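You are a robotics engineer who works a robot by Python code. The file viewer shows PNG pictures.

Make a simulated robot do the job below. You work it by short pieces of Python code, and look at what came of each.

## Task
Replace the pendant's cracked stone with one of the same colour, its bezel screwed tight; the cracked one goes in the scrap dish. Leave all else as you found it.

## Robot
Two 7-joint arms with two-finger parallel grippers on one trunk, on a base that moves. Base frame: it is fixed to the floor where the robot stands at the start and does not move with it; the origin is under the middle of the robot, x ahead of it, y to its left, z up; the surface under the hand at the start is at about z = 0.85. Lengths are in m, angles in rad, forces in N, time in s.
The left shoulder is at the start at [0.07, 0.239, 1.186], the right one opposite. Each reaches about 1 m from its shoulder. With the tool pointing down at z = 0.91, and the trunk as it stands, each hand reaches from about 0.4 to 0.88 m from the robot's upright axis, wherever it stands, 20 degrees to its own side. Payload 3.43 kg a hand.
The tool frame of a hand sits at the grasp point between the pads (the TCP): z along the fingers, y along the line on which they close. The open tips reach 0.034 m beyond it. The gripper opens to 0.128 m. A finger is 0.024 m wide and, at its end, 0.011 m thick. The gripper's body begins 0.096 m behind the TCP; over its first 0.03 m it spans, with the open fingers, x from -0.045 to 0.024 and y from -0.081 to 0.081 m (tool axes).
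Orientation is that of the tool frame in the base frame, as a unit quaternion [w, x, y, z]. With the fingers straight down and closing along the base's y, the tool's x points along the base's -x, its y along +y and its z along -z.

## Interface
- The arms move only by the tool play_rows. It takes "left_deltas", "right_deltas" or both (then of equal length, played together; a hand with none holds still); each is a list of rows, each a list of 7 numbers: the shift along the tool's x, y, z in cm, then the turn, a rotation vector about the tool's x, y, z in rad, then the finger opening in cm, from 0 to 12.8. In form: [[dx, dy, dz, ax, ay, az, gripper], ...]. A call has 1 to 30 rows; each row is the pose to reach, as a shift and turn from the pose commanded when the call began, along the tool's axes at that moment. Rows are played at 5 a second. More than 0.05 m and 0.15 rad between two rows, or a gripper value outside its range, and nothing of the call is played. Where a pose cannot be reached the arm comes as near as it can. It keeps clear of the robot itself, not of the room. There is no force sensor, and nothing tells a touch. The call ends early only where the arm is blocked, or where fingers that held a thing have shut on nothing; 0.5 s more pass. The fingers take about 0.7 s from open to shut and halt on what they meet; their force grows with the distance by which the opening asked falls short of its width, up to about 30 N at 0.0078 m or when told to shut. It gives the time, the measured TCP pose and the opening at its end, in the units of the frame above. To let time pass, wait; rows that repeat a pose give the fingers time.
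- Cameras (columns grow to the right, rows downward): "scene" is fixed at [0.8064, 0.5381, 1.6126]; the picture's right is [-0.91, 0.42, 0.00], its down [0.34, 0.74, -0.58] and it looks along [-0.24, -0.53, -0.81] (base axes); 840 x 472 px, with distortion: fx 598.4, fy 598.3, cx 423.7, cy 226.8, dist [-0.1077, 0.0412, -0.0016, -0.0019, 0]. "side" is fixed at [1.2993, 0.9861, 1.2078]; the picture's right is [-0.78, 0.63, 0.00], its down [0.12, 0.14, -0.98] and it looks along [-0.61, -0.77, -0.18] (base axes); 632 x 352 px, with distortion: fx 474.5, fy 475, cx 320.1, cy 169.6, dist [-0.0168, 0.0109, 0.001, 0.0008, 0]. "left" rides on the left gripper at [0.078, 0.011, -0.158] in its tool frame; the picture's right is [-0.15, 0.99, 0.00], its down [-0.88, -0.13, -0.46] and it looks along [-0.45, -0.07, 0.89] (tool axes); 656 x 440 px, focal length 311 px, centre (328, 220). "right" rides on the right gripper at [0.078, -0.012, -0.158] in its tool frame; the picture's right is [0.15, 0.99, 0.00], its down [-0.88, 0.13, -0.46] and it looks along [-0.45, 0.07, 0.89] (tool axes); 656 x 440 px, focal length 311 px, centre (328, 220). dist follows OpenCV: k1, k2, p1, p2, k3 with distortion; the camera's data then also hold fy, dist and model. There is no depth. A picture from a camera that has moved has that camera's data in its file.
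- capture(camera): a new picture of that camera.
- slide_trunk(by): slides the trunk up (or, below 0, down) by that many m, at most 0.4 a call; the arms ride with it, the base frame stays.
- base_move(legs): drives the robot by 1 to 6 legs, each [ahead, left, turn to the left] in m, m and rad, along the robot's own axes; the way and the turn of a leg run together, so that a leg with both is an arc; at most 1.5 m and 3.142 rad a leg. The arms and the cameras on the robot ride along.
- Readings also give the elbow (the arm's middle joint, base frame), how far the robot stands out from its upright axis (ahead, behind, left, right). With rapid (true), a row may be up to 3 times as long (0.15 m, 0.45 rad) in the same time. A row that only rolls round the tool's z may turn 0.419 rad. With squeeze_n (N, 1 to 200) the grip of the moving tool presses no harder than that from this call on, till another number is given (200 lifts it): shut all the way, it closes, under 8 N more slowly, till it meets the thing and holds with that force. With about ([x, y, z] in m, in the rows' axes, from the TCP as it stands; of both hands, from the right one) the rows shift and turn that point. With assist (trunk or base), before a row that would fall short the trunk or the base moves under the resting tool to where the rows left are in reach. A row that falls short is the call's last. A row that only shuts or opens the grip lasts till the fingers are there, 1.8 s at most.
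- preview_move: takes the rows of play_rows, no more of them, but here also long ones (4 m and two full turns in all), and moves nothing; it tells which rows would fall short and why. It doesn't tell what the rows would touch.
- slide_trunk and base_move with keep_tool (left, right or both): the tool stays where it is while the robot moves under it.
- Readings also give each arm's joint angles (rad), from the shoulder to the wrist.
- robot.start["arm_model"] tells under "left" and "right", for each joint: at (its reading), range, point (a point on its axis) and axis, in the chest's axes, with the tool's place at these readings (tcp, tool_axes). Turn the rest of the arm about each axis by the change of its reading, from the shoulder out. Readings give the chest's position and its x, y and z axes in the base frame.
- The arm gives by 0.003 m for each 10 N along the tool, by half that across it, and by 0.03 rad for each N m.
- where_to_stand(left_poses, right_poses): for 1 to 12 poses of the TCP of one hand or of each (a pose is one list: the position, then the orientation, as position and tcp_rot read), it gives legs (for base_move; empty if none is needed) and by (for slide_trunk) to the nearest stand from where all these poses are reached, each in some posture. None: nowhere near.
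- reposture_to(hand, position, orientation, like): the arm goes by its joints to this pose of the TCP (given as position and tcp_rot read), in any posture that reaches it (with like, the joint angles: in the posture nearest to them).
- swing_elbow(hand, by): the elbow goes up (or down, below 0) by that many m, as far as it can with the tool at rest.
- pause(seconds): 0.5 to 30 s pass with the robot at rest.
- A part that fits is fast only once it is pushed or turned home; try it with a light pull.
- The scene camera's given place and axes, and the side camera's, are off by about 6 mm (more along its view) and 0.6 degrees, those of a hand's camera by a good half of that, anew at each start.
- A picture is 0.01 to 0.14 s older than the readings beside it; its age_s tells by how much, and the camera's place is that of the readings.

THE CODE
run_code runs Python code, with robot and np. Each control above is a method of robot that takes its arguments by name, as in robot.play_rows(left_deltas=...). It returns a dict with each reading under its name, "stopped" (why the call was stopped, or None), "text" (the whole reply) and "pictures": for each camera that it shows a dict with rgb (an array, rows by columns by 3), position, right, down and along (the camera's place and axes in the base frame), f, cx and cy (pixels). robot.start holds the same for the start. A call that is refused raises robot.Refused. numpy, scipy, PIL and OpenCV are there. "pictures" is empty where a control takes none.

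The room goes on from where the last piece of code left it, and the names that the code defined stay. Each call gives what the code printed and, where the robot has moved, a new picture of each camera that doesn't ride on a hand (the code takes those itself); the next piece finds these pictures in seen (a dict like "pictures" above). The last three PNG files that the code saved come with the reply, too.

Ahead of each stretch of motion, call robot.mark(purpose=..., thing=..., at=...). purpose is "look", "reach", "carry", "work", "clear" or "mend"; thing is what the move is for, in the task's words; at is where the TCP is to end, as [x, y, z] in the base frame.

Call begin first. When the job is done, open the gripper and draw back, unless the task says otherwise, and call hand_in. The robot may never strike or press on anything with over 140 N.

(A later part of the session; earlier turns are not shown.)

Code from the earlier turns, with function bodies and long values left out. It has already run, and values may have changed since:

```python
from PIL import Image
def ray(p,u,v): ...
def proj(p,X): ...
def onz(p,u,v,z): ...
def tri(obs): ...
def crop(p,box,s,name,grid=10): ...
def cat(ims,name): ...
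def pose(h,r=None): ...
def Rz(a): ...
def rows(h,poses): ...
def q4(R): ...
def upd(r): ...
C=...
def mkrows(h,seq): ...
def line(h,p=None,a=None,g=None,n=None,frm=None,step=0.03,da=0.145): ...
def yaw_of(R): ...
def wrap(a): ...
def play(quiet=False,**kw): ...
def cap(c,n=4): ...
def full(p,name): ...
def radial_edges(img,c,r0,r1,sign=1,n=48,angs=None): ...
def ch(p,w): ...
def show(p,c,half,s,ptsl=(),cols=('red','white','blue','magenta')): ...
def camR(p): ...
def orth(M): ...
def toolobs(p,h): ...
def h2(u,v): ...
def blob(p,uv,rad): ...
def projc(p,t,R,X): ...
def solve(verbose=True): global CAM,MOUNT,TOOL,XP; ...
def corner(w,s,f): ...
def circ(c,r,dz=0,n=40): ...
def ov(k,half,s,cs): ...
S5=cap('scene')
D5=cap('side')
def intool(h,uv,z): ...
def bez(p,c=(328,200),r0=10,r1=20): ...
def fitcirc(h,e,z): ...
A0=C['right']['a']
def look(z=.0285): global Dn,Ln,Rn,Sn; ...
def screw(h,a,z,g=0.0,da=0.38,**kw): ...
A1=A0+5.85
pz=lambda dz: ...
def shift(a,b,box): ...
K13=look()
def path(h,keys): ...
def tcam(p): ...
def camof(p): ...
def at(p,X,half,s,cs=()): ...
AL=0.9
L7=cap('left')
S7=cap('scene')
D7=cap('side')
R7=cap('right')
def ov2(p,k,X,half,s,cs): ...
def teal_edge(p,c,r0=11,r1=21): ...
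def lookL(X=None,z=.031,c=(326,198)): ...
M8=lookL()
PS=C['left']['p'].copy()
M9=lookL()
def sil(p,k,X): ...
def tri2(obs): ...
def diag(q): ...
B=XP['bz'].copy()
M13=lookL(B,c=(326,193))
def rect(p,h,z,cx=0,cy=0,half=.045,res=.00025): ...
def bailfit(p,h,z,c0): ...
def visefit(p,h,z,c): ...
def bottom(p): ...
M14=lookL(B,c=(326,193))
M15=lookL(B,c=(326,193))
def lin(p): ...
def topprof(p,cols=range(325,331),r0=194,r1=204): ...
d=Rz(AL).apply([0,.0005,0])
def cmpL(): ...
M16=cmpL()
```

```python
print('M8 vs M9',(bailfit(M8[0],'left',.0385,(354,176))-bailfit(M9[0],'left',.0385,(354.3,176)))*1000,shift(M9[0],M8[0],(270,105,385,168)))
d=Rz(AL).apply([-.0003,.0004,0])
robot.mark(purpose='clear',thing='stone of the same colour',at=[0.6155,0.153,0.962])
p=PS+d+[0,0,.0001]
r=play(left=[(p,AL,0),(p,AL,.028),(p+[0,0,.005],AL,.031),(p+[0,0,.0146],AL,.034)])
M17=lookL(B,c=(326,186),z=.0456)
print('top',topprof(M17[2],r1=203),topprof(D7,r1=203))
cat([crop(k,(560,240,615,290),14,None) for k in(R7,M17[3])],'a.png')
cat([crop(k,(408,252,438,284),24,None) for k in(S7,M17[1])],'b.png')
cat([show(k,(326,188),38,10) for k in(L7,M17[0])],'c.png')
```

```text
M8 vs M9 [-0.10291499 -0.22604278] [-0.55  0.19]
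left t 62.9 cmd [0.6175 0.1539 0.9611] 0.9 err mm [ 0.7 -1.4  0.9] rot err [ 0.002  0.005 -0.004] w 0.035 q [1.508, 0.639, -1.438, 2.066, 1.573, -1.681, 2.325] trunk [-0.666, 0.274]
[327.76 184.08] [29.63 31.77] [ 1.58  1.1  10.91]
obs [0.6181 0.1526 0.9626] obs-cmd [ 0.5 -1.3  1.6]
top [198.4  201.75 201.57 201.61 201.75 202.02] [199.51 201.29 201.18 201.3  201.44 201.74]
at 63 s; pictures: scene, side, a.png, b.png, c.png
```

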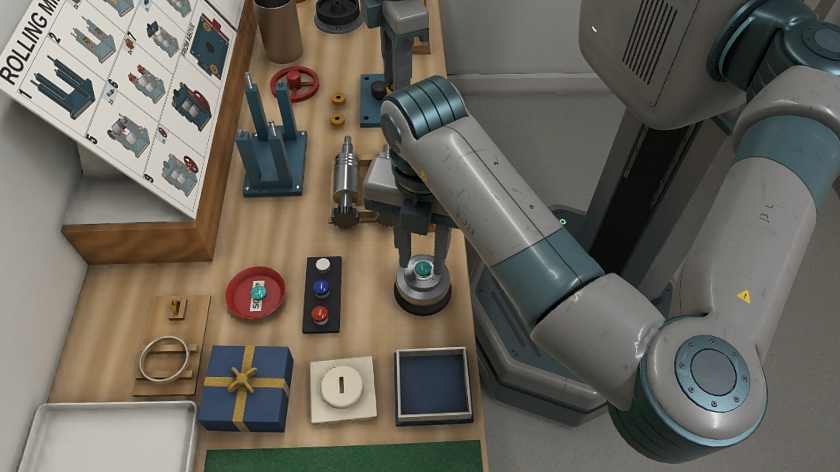

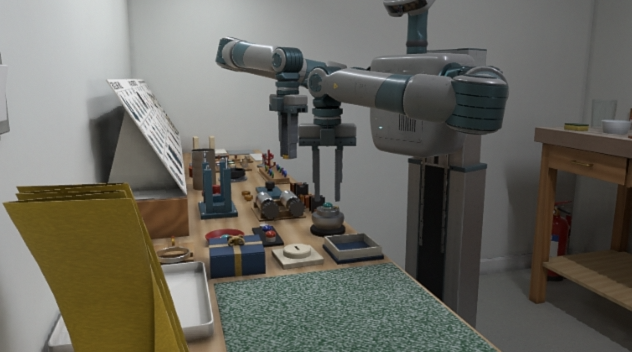

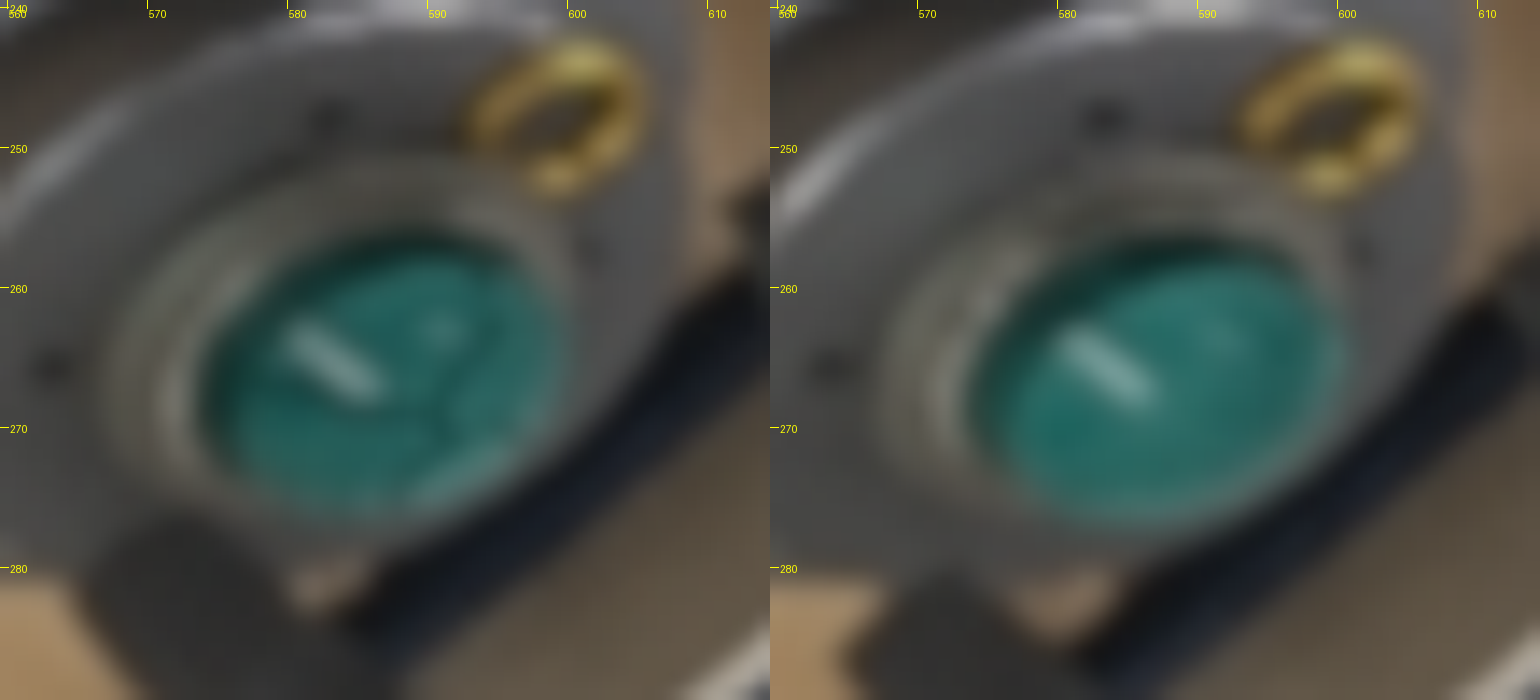

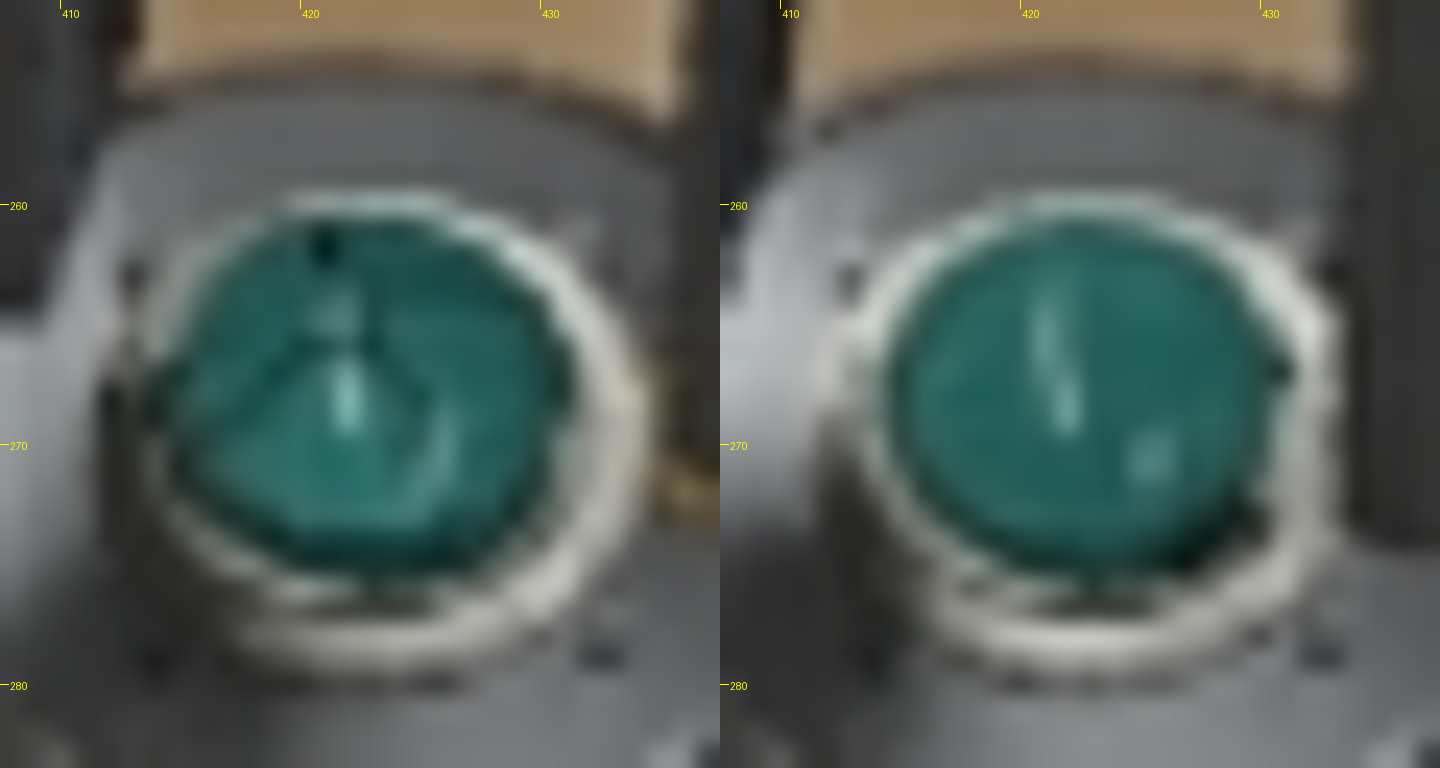

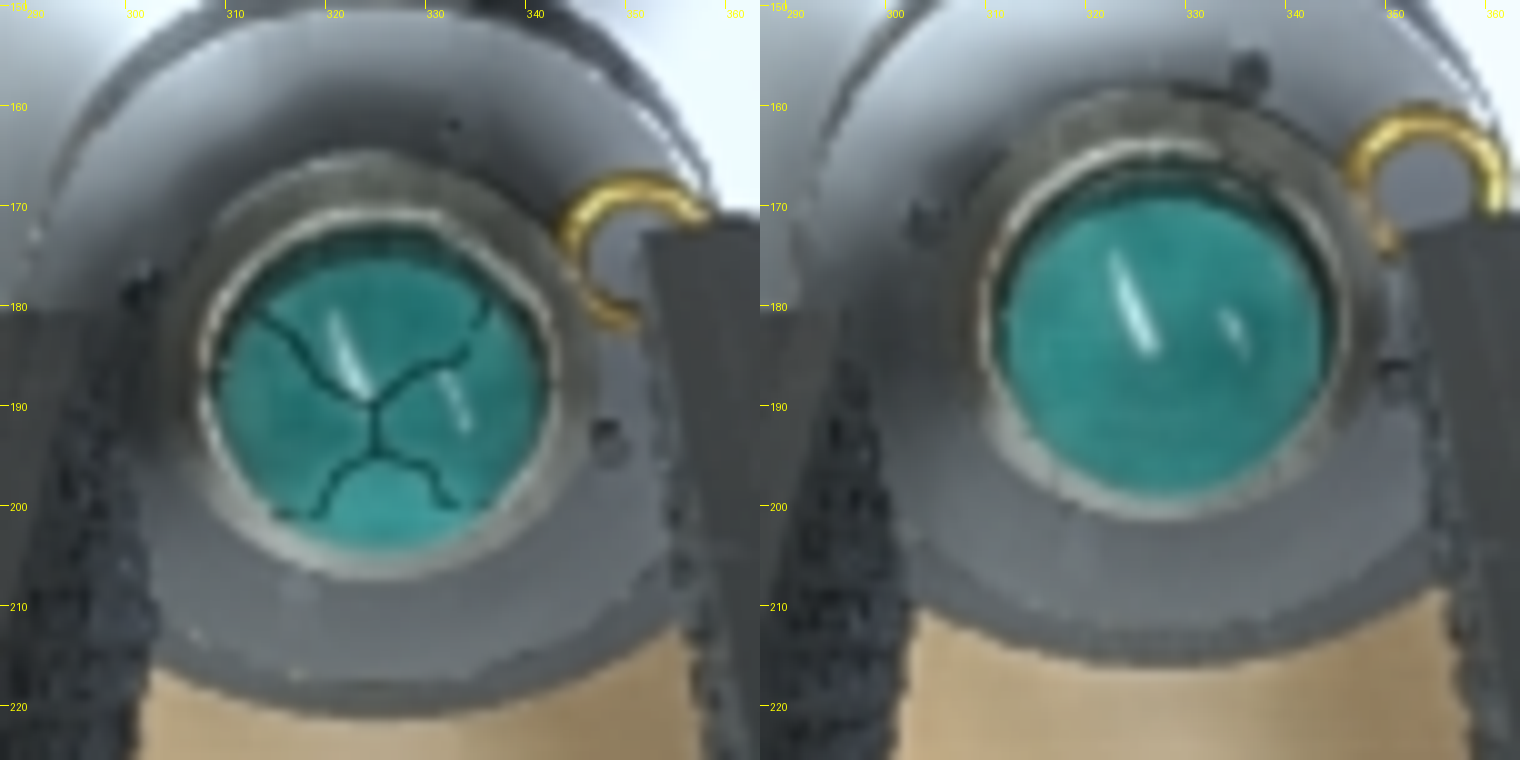

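```python
robot.mark(purpose='carry',thing='bezel',at=[0.6146,0.1516,0.950])
ls=path('left',[(1,C['left']['p']+[0,.004,.018],0.82,.034),(3,[.611,.225,1.01],0.6,.034),(9,[.59,.41,1.03],-0.1,.034),(12,[.59,.42,1.03],-0.2,.034)])
rs=path('right',[(2,[.544,-.105,1.02],0.2,0),(9,[.611,.135,.992],1.15,0),(10,pz(.034)+[-.001,-.003,0],A1,0),(11,pz(.023),A1,0),(12,pz(.015),A1,0)])
print(max(np.linalg.norm(a[0]-b[0]) for s in(ls,rs) for a,b in zip(s,s[1:])))
r=play(left=ls,right=rs)
def look(z=.0285):
    Rn=cap('right');Sn=cap('scene');Dn=cap('side');Ln=cap('left')
    try:
        el,e=bez(Rn);print(np.round(el[0],2),np.round(el[1],2),(fitcirc('right',e,z)*1000).round(2))
    except Exception as ex: e=[];print(ex)
    t,R=toolobs(Rn,'right');print('obs',t.round(4),'obs-cmd',((t-C['right']['p'])*1000).round(1))
    cat([show(Rn,(328,190),55,7,[e]),at(Ln,B-[0,0,.004],35,11)],'a.png')
    cat([crop(Sn,(390,235,455,305),11,None),crop(Dn,(307,185,347,225),19,None)],'b.png')
    return Rn,Sn,Dn,Ln
K20=look()
print('scene body',shift(K13[1],K20[1],(372,170,482,232)),'side',shift(K13[2],K20[2],(295,125,362,195)))
cat([Image.fromarray(rect(K13[0],'right',.0435,half=.045,res=.00012)),Image.fromarray(rect(K20[0],'right',.0435+.0125,half=.045,res=.00012))],'c.png')
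```

```text
0.04548057601264382
left t 66.3 cmd [0.59 0.42 1.03] -0.2 err mm [-0.1 -1.7  0.1] rot err [-0.004  0.    -0.   ] w 0.035 q [1.538, 1.223, -1.285, 2.065, 1.682, -1.798, 0.654] trunk [-0.666, 0.274]
right t 66.3 cmd [0.6164 0.1535 0.9604] 1.25 err mm [-1.9 -1.7  1.5] rot err [ 0.004  0.001 -0.005] w 0.0308 q [1.674, -0.021, -1.653, 1.614, -1.473, 1.478, -2.761] trunk [-0.666, 0.274]
[329.36 194.86] [28.   32.31] [-0.45  0.19  9.71]
obs [0.6141 0.1519 0.9613] obs-cmd [-2.3 -1.6  0.9]
scene body [ 1.05 -7.31] side [ 0.56 -5.26]
at 66 s; pictures: scene, side, a.png, b.png, c.png
```

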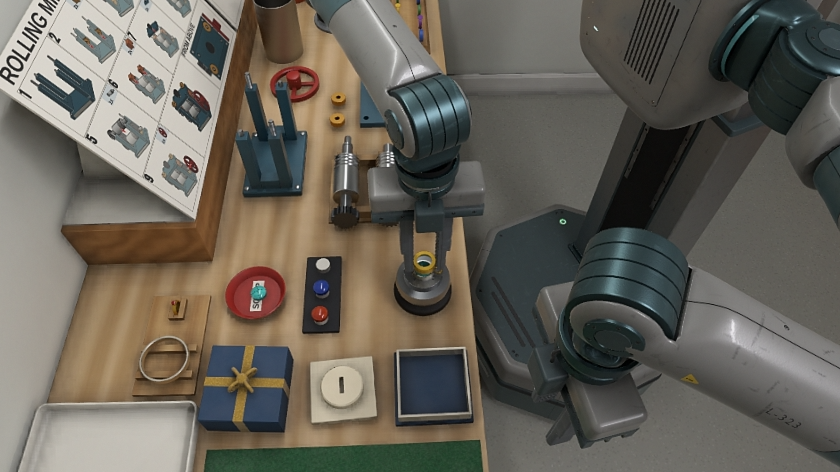

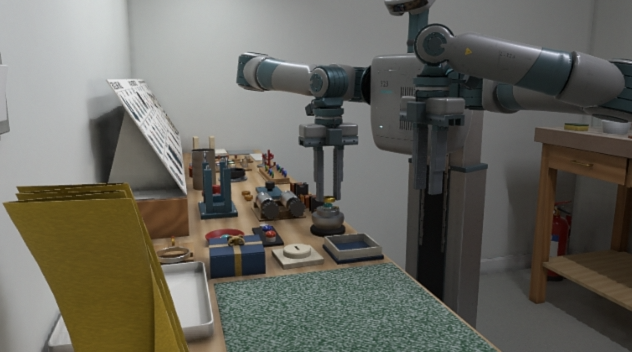

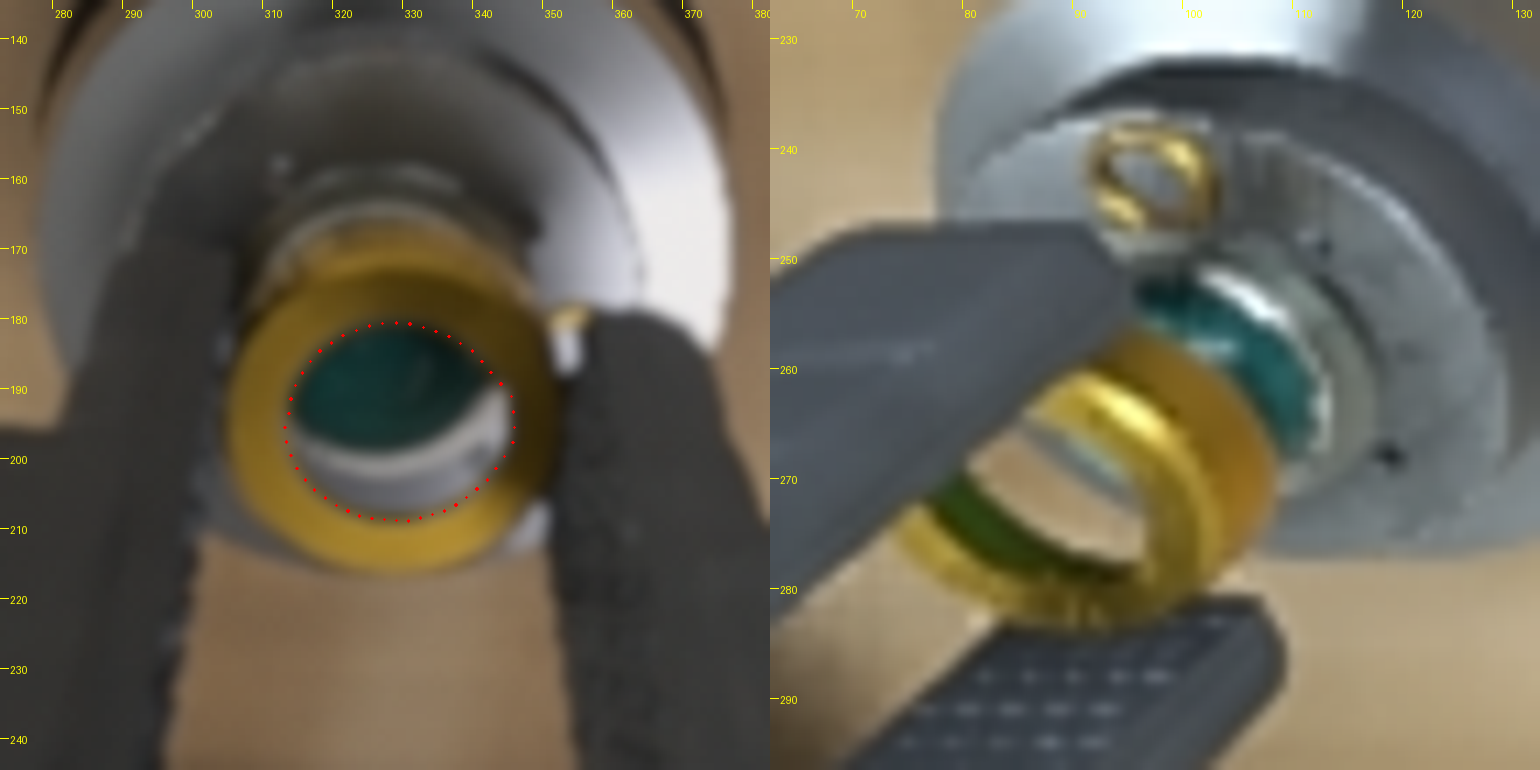

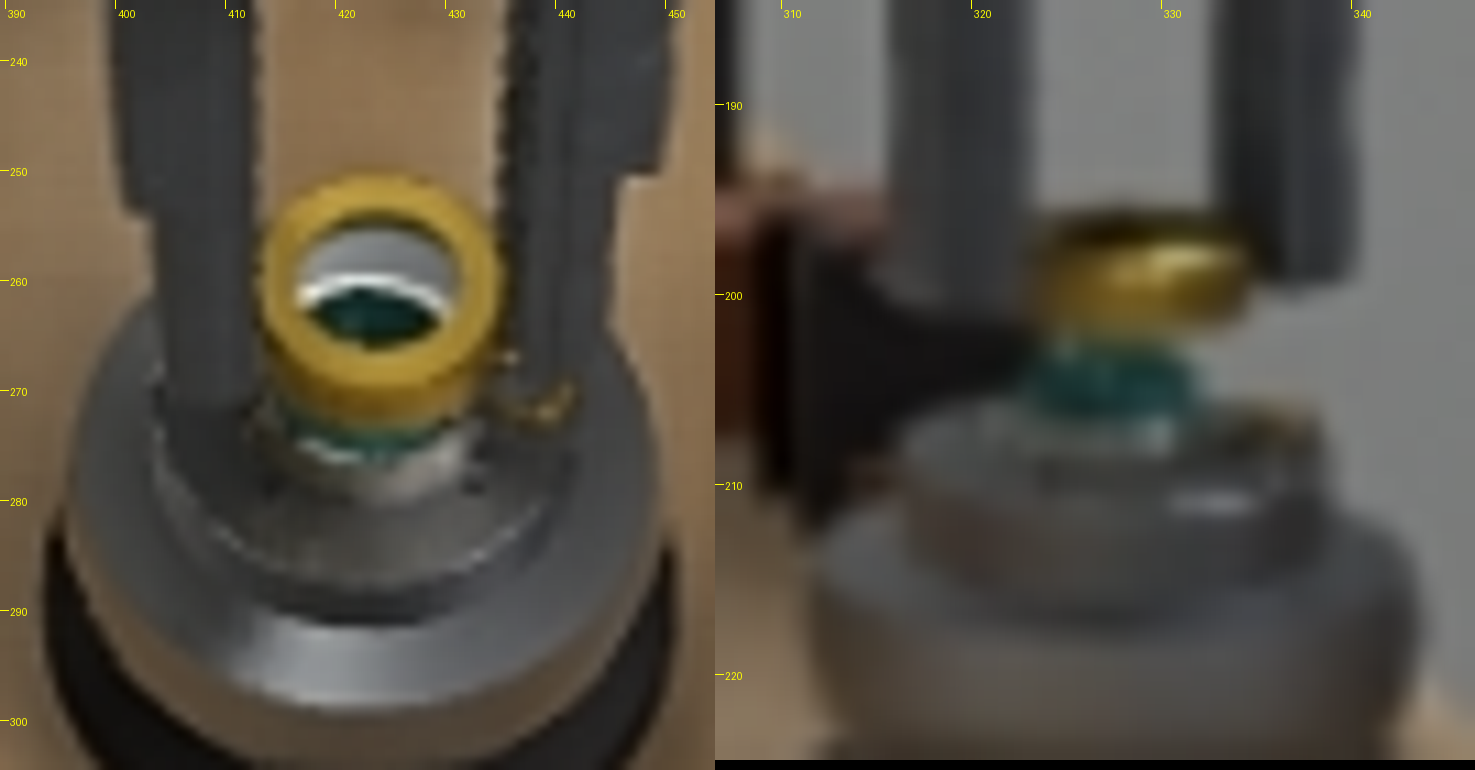

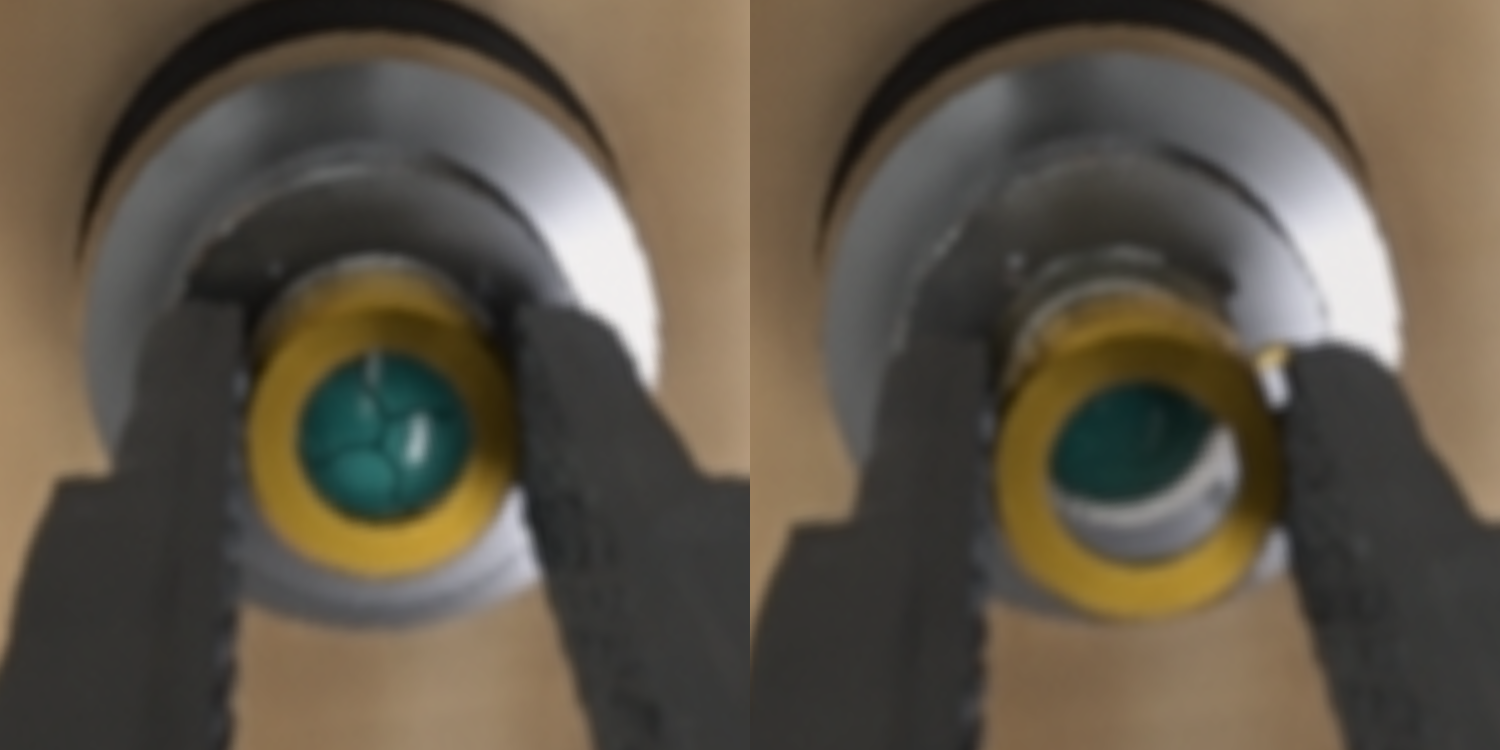

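```python
off=Rz(A1).apply([.0004,-.0009,0])
r=play(right=[(pz(.011)+off,A1,0),(pz(.007)+off,A1,0),(pz(.0048)+off,A1,0)])
K21=look()
sh=shift(K13[2],K21[2],(295,125,362,195))
print('scene body',shift(K13[1],K21[1],(372,170,482,232)),'bezel',shift(K13[1],K21[1],(410,252,436,274)),'side',sh)
dz=-sh[1]*.00238
def rshift(a,b,dz,z=.0435):
    A={'rgb':rect(a,'right',z,half=.045,res=.00025)};Bq={'rgb':rect(b,'right',z+dz,half=.045,res=.00025)}
    s=shift(A,Bq,(30,5,330,115));return np.array([-s[1],s[0]])*.25
print('vise shift in tool x,y mm',rshift(K13[0],K21[0],dz),'before',rshift(K13[0],K20[0],.0125))
cat([Image.fromarray(rect(K13[0],'right',.0435,half=.045,res=.00012)),Image.fromarray(rect(K21[0],'right',.0435+dz,half=.045,res=.00012))],'c.png')
```

```text
right t 67.4 cmd [0.6171 0.1528 0.9502] 1.25 err mm [-2.2 -2.4 -0.4] rot err [ 0.005  0.004 -0.003] w 0.0308 q [1.656, -0.019, -1.665, 1.613, -1.489, 1.466, -2.765] trunk [-0.666, 0.274]
[328.86 195.18] [27.69 30.26] [-0.69  0.04  9.45]
obs [0.6142 0.1508 0.9497] obs-cmd [-2.9 -2.  -0.5]
scene body [-0.14 -1.09] bezel [0.15 0.08] side [-0.07 -0.38]
vise shift in tool x,y mm [ 0.4425 -0.005 ] before [ 0.8175 -0.9225]
at 67 s; pictures: scene, side, a.png, b.png, c.png
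```

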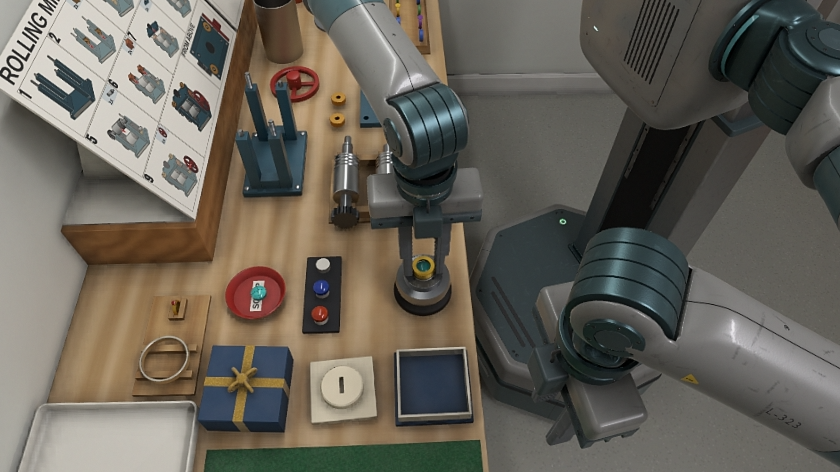

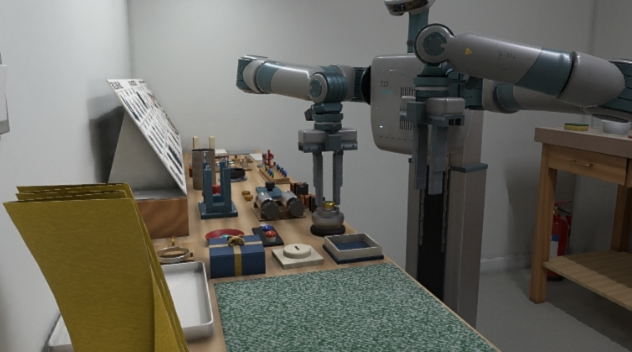

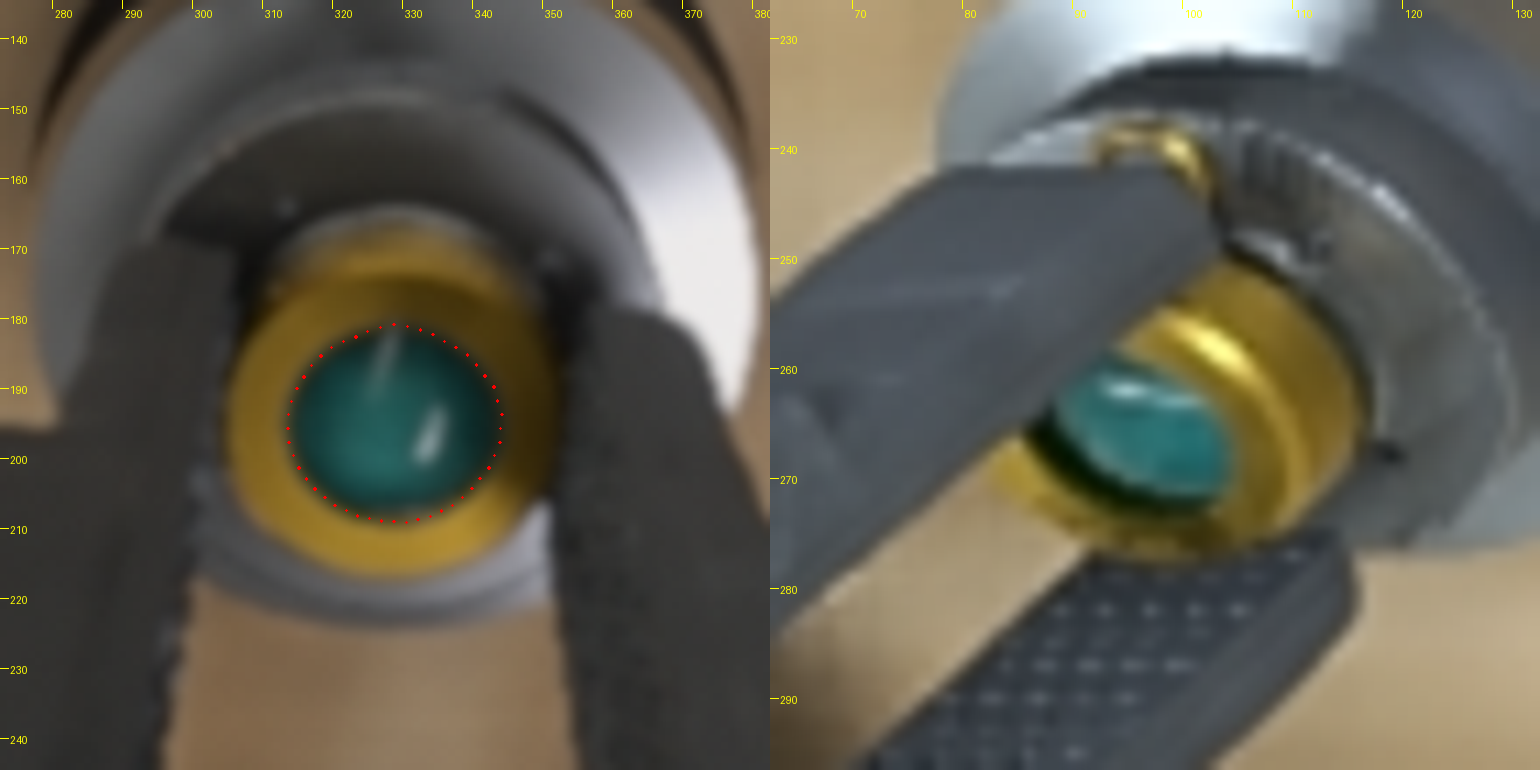

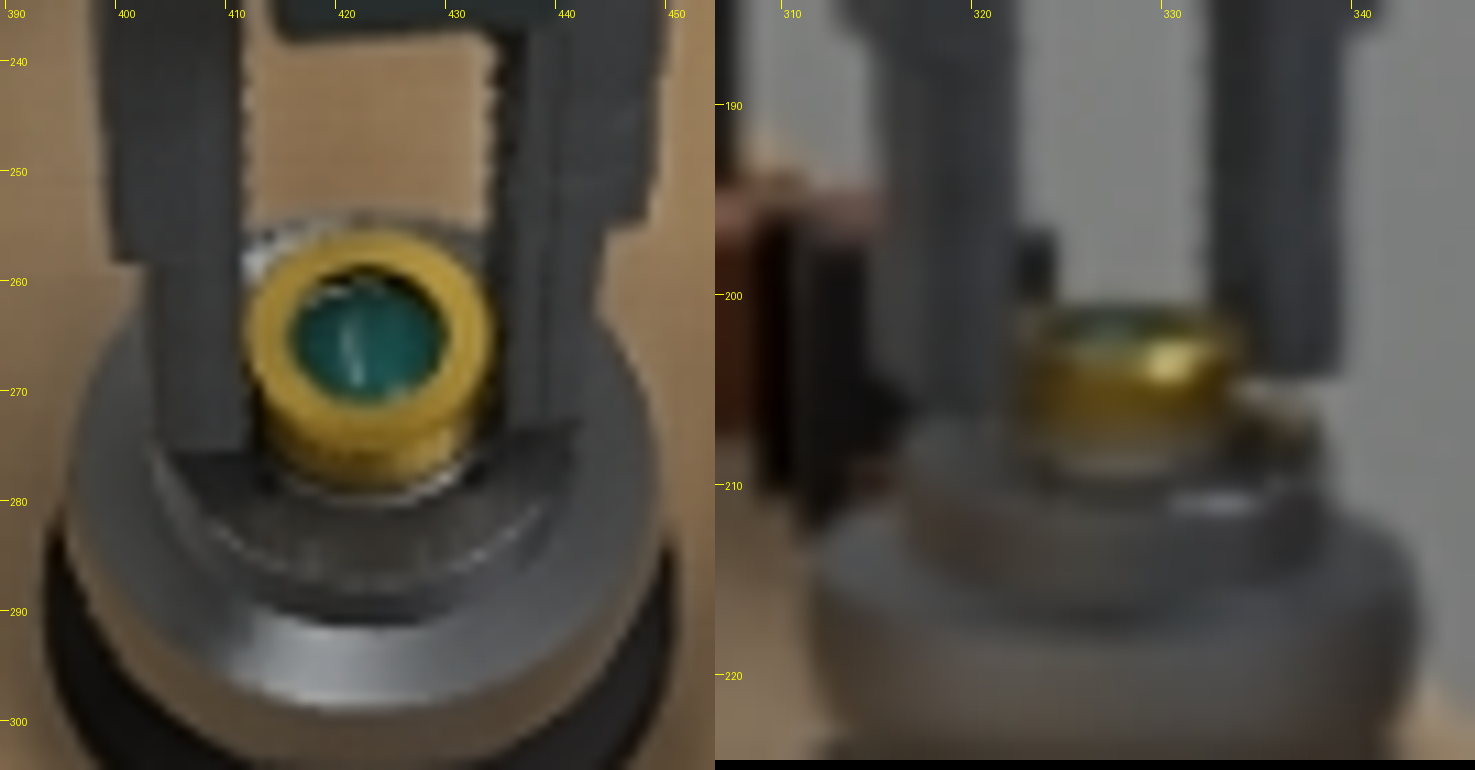

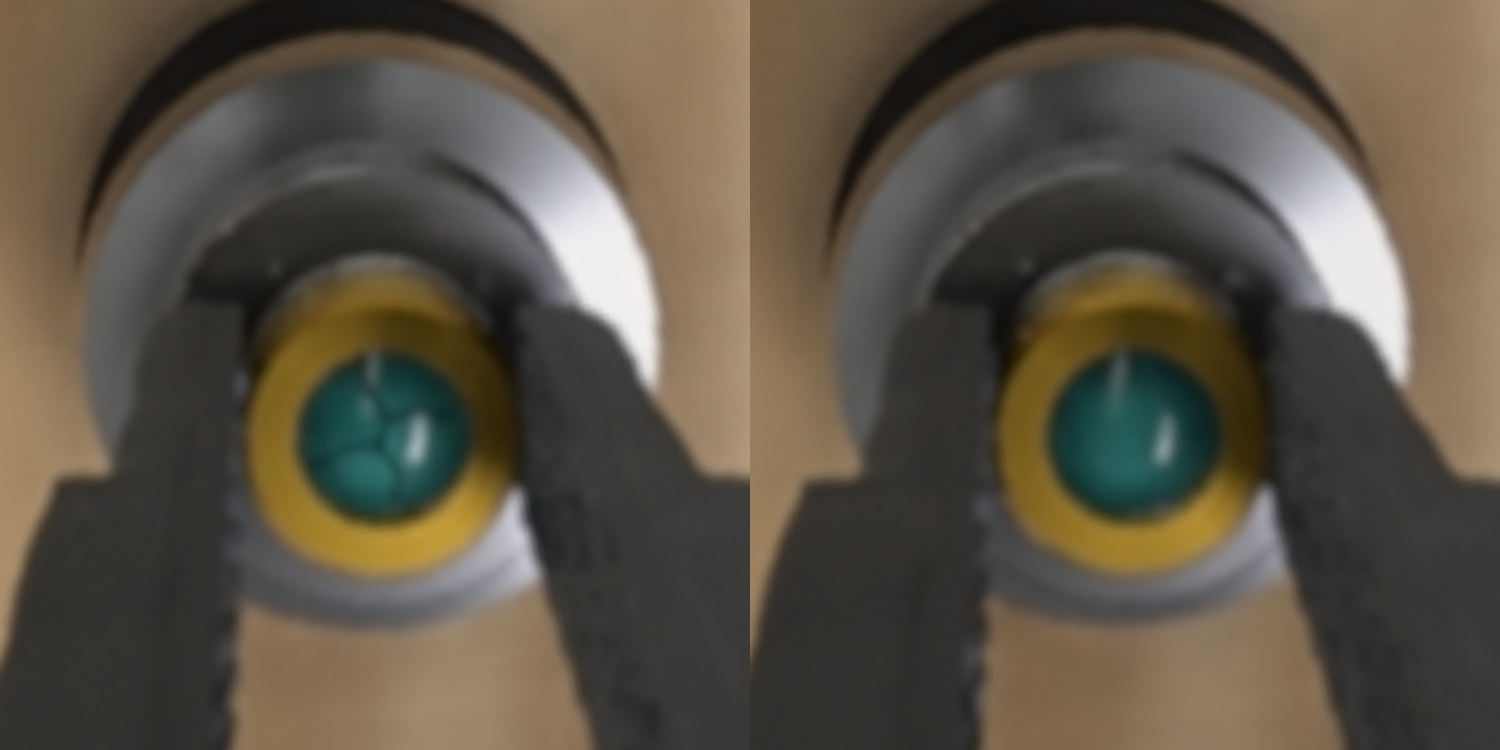

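```python
robot.mark(purpose='work',thing='bezel',at=[0.6146,0.1516,0.948])
off2=off*.7
seq=[(pz(.002)+off,A1,0)]
seq+=line('right',pz(.001)+off2,A0,0.0,frm=seq[-1],da=.40)
seq+=[(pz(.006)+off2,A0,0)]
r=play(right=seq)
K22=look()
print('side hand',shift(D5,K22[2],(300,125,360,160)),'scene body',shift(S5,K22[1],(385,200,470,240)))
cat([crop(k[3],(78,240,125,283),16,None) for k in(K21,K22)],'c.png')
```

```text
right t 71.2 cmd [0.6169 0.153  0.9514] -4.6 err mm [-2.4 -1.6 -1.9] rot err [-0.003 -0.     0.001] w 0.0308 q [1.951, -0.105, -2.019, 1.611, -1.171, 1.1, 2.988] trunk [-0.666, 0.274]
[328.76 195.19] [26.81 29.84] [-0.7  -0.02  9.24]
obs [0.6142 0.1518 0.9493] obs-cmd [-2.7 -1.2 -2.1]
side hand [-0.15 -1.3 ] scene body [ 0.13 -1.93]
at 71 s; pictures: scene, side, a.png, b.png, c.png
```

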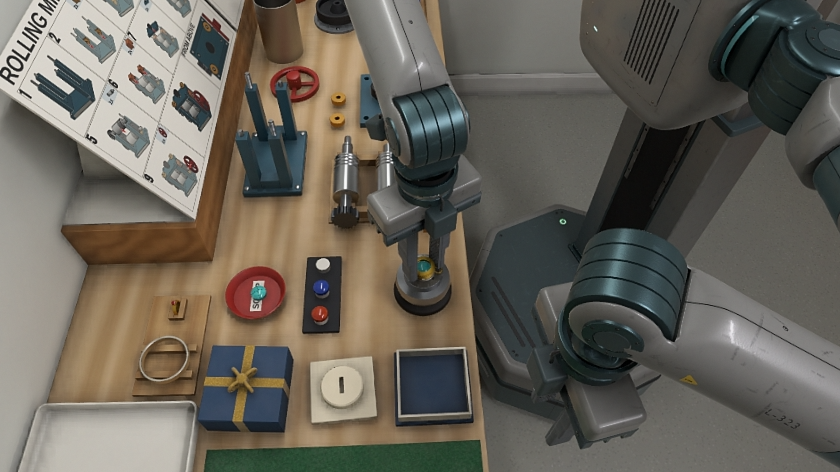

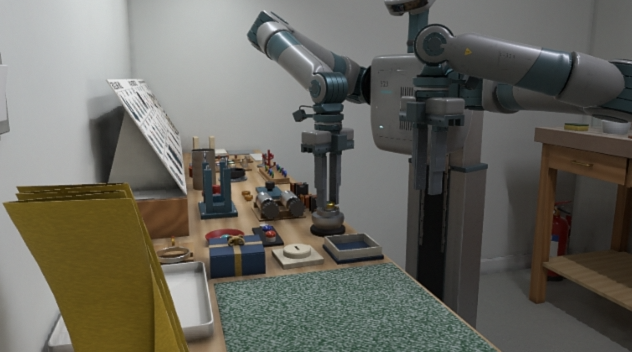

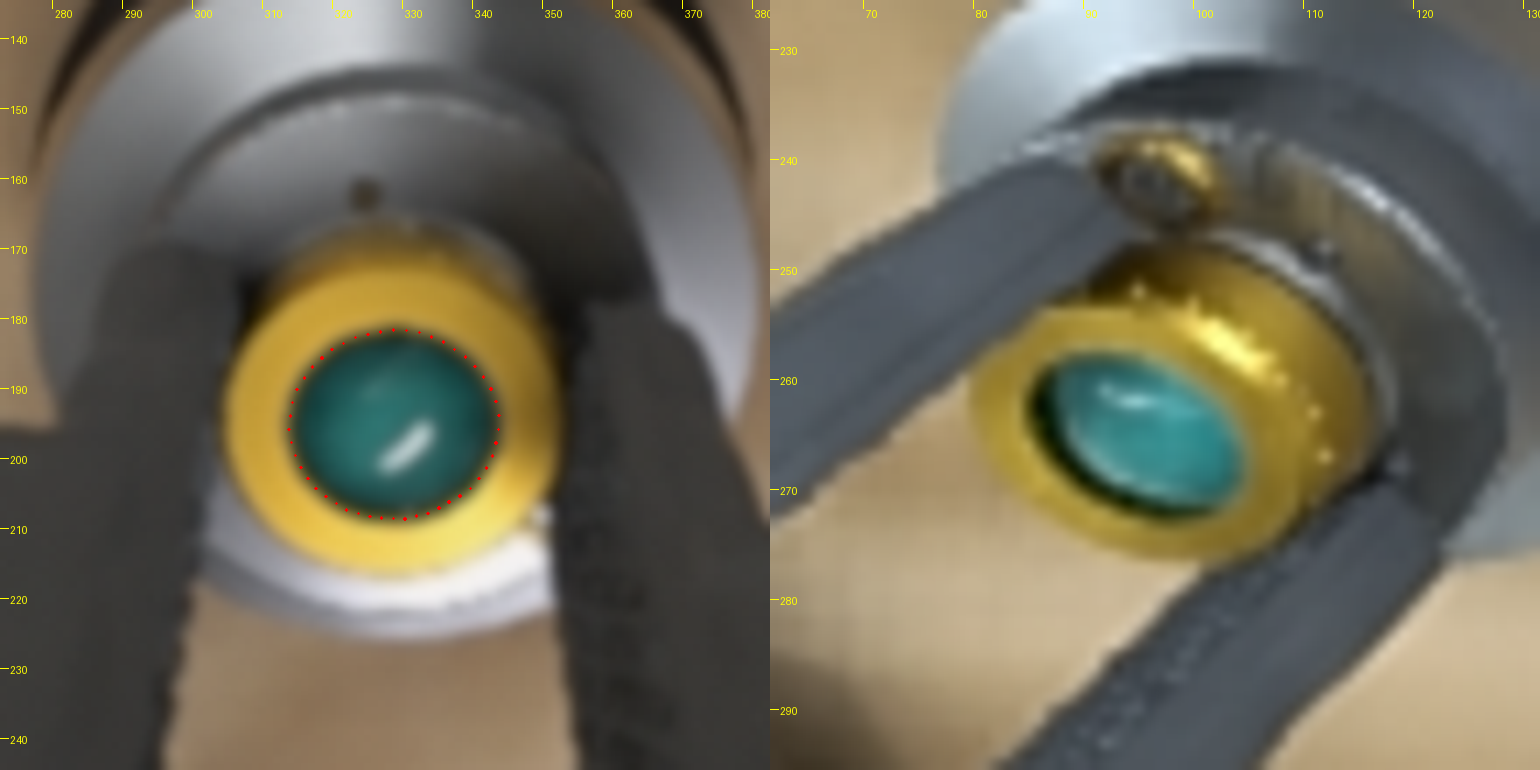

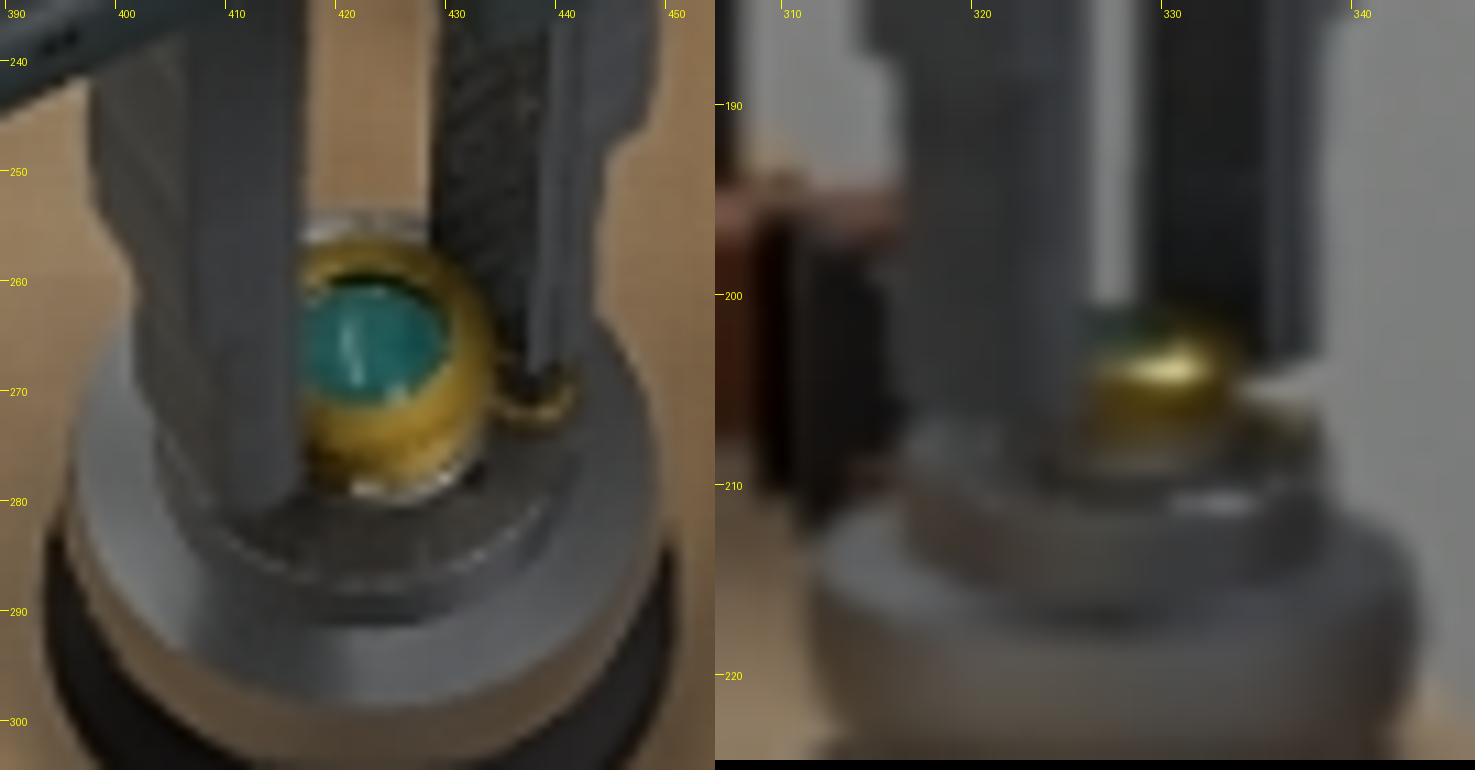

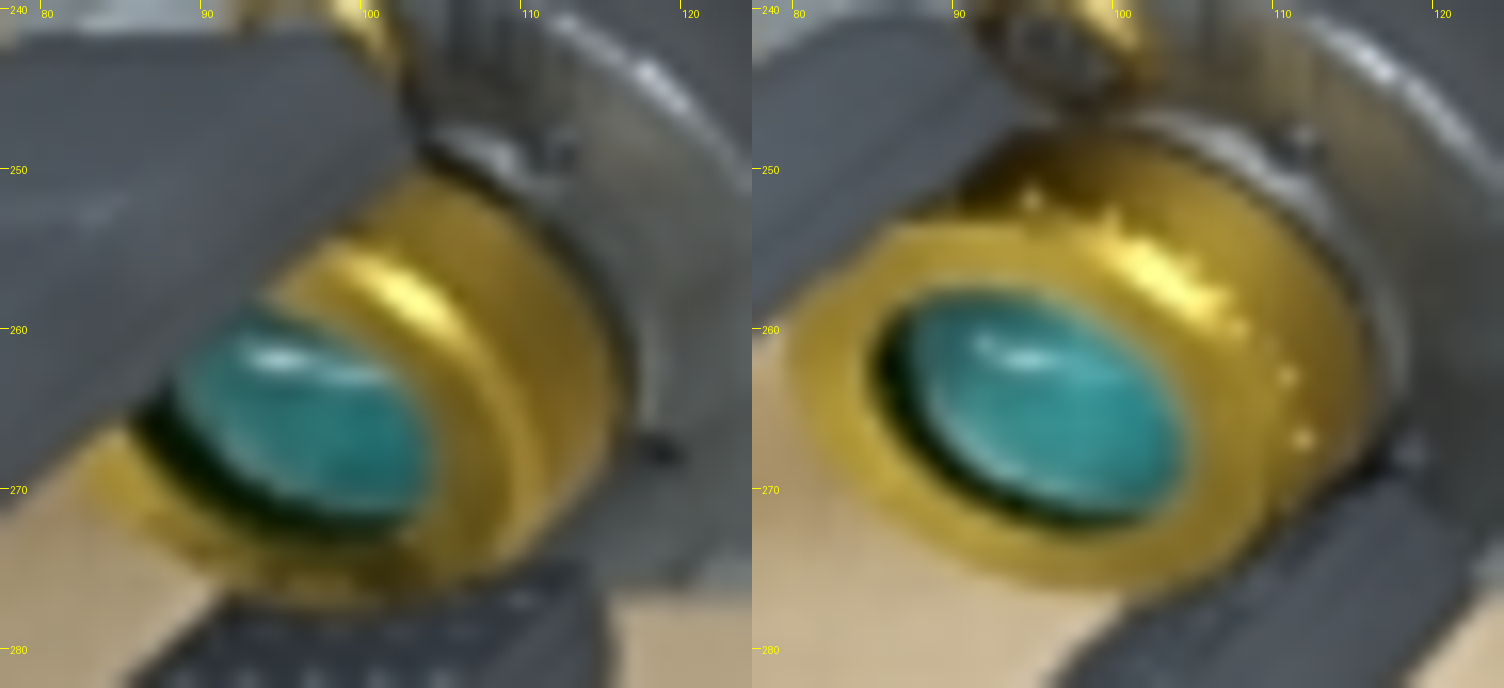

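```python
AE=-4.5;AS=1.35
P_=lambda z:pz(z)+off2
def stroke(z,z2,aend):
    a=C['right']['a']
    seq=[(P_(z),a,0.0)] if C['right']['p'][2]-P_(z)[2]>.002 else []
    p=seq[-1][0] if seq else C['right']['p']
    seq+=[(p,a,0.041)]
    seq+=line('right',P_(z),AS,0.041,frm=seq[-1],da=.40)
    seq+=[(P_(z),AS,0.0)]
    r=play(right=seq)
    assert not r['stopped'] and abs(r['right_width']-.0307)<.001
    return play(right=line('right',P_(z2),aend,0.0,da=.40))
r=stroke(.0028,.0012,AE)
K23=look()
cat([crop(k[3],(78,240,125,283),11,None) for k in(K21,K22,K23)],'c.png')
```

```text
right t 75.6 cmd [0.6169 0.153  0.9482] 1.35 err mm [-1.3 -1.2  0.1] rot err [-0.002  0.009  0.005] w 0.0311 q [1.648, -0.023, -1.66, 1.602, -1.492, 1.478, -2.88] trunk [-0.666, 0.274]
right t 79.1 cmd [0.6169 0.153  0.9466] -4.5 err mm [-0.9 -2.9  0.3] rot err [0.003 0.    0.   ] w 0.0307 q [1.922, -0.093, -1.995, 1.611, -1.203, 1.122, 2.901] trunk [-0.666, 0.274]
[328.76 195.78] [26.8  29.91] [-1.09  0.04  9.26]
obs [0.6144 0.1504 0.9463] obs-cmd [-2.5 -2.6 -0.3]
at 79 s; pictures: scene, side, a.png, b.png, c.png
```

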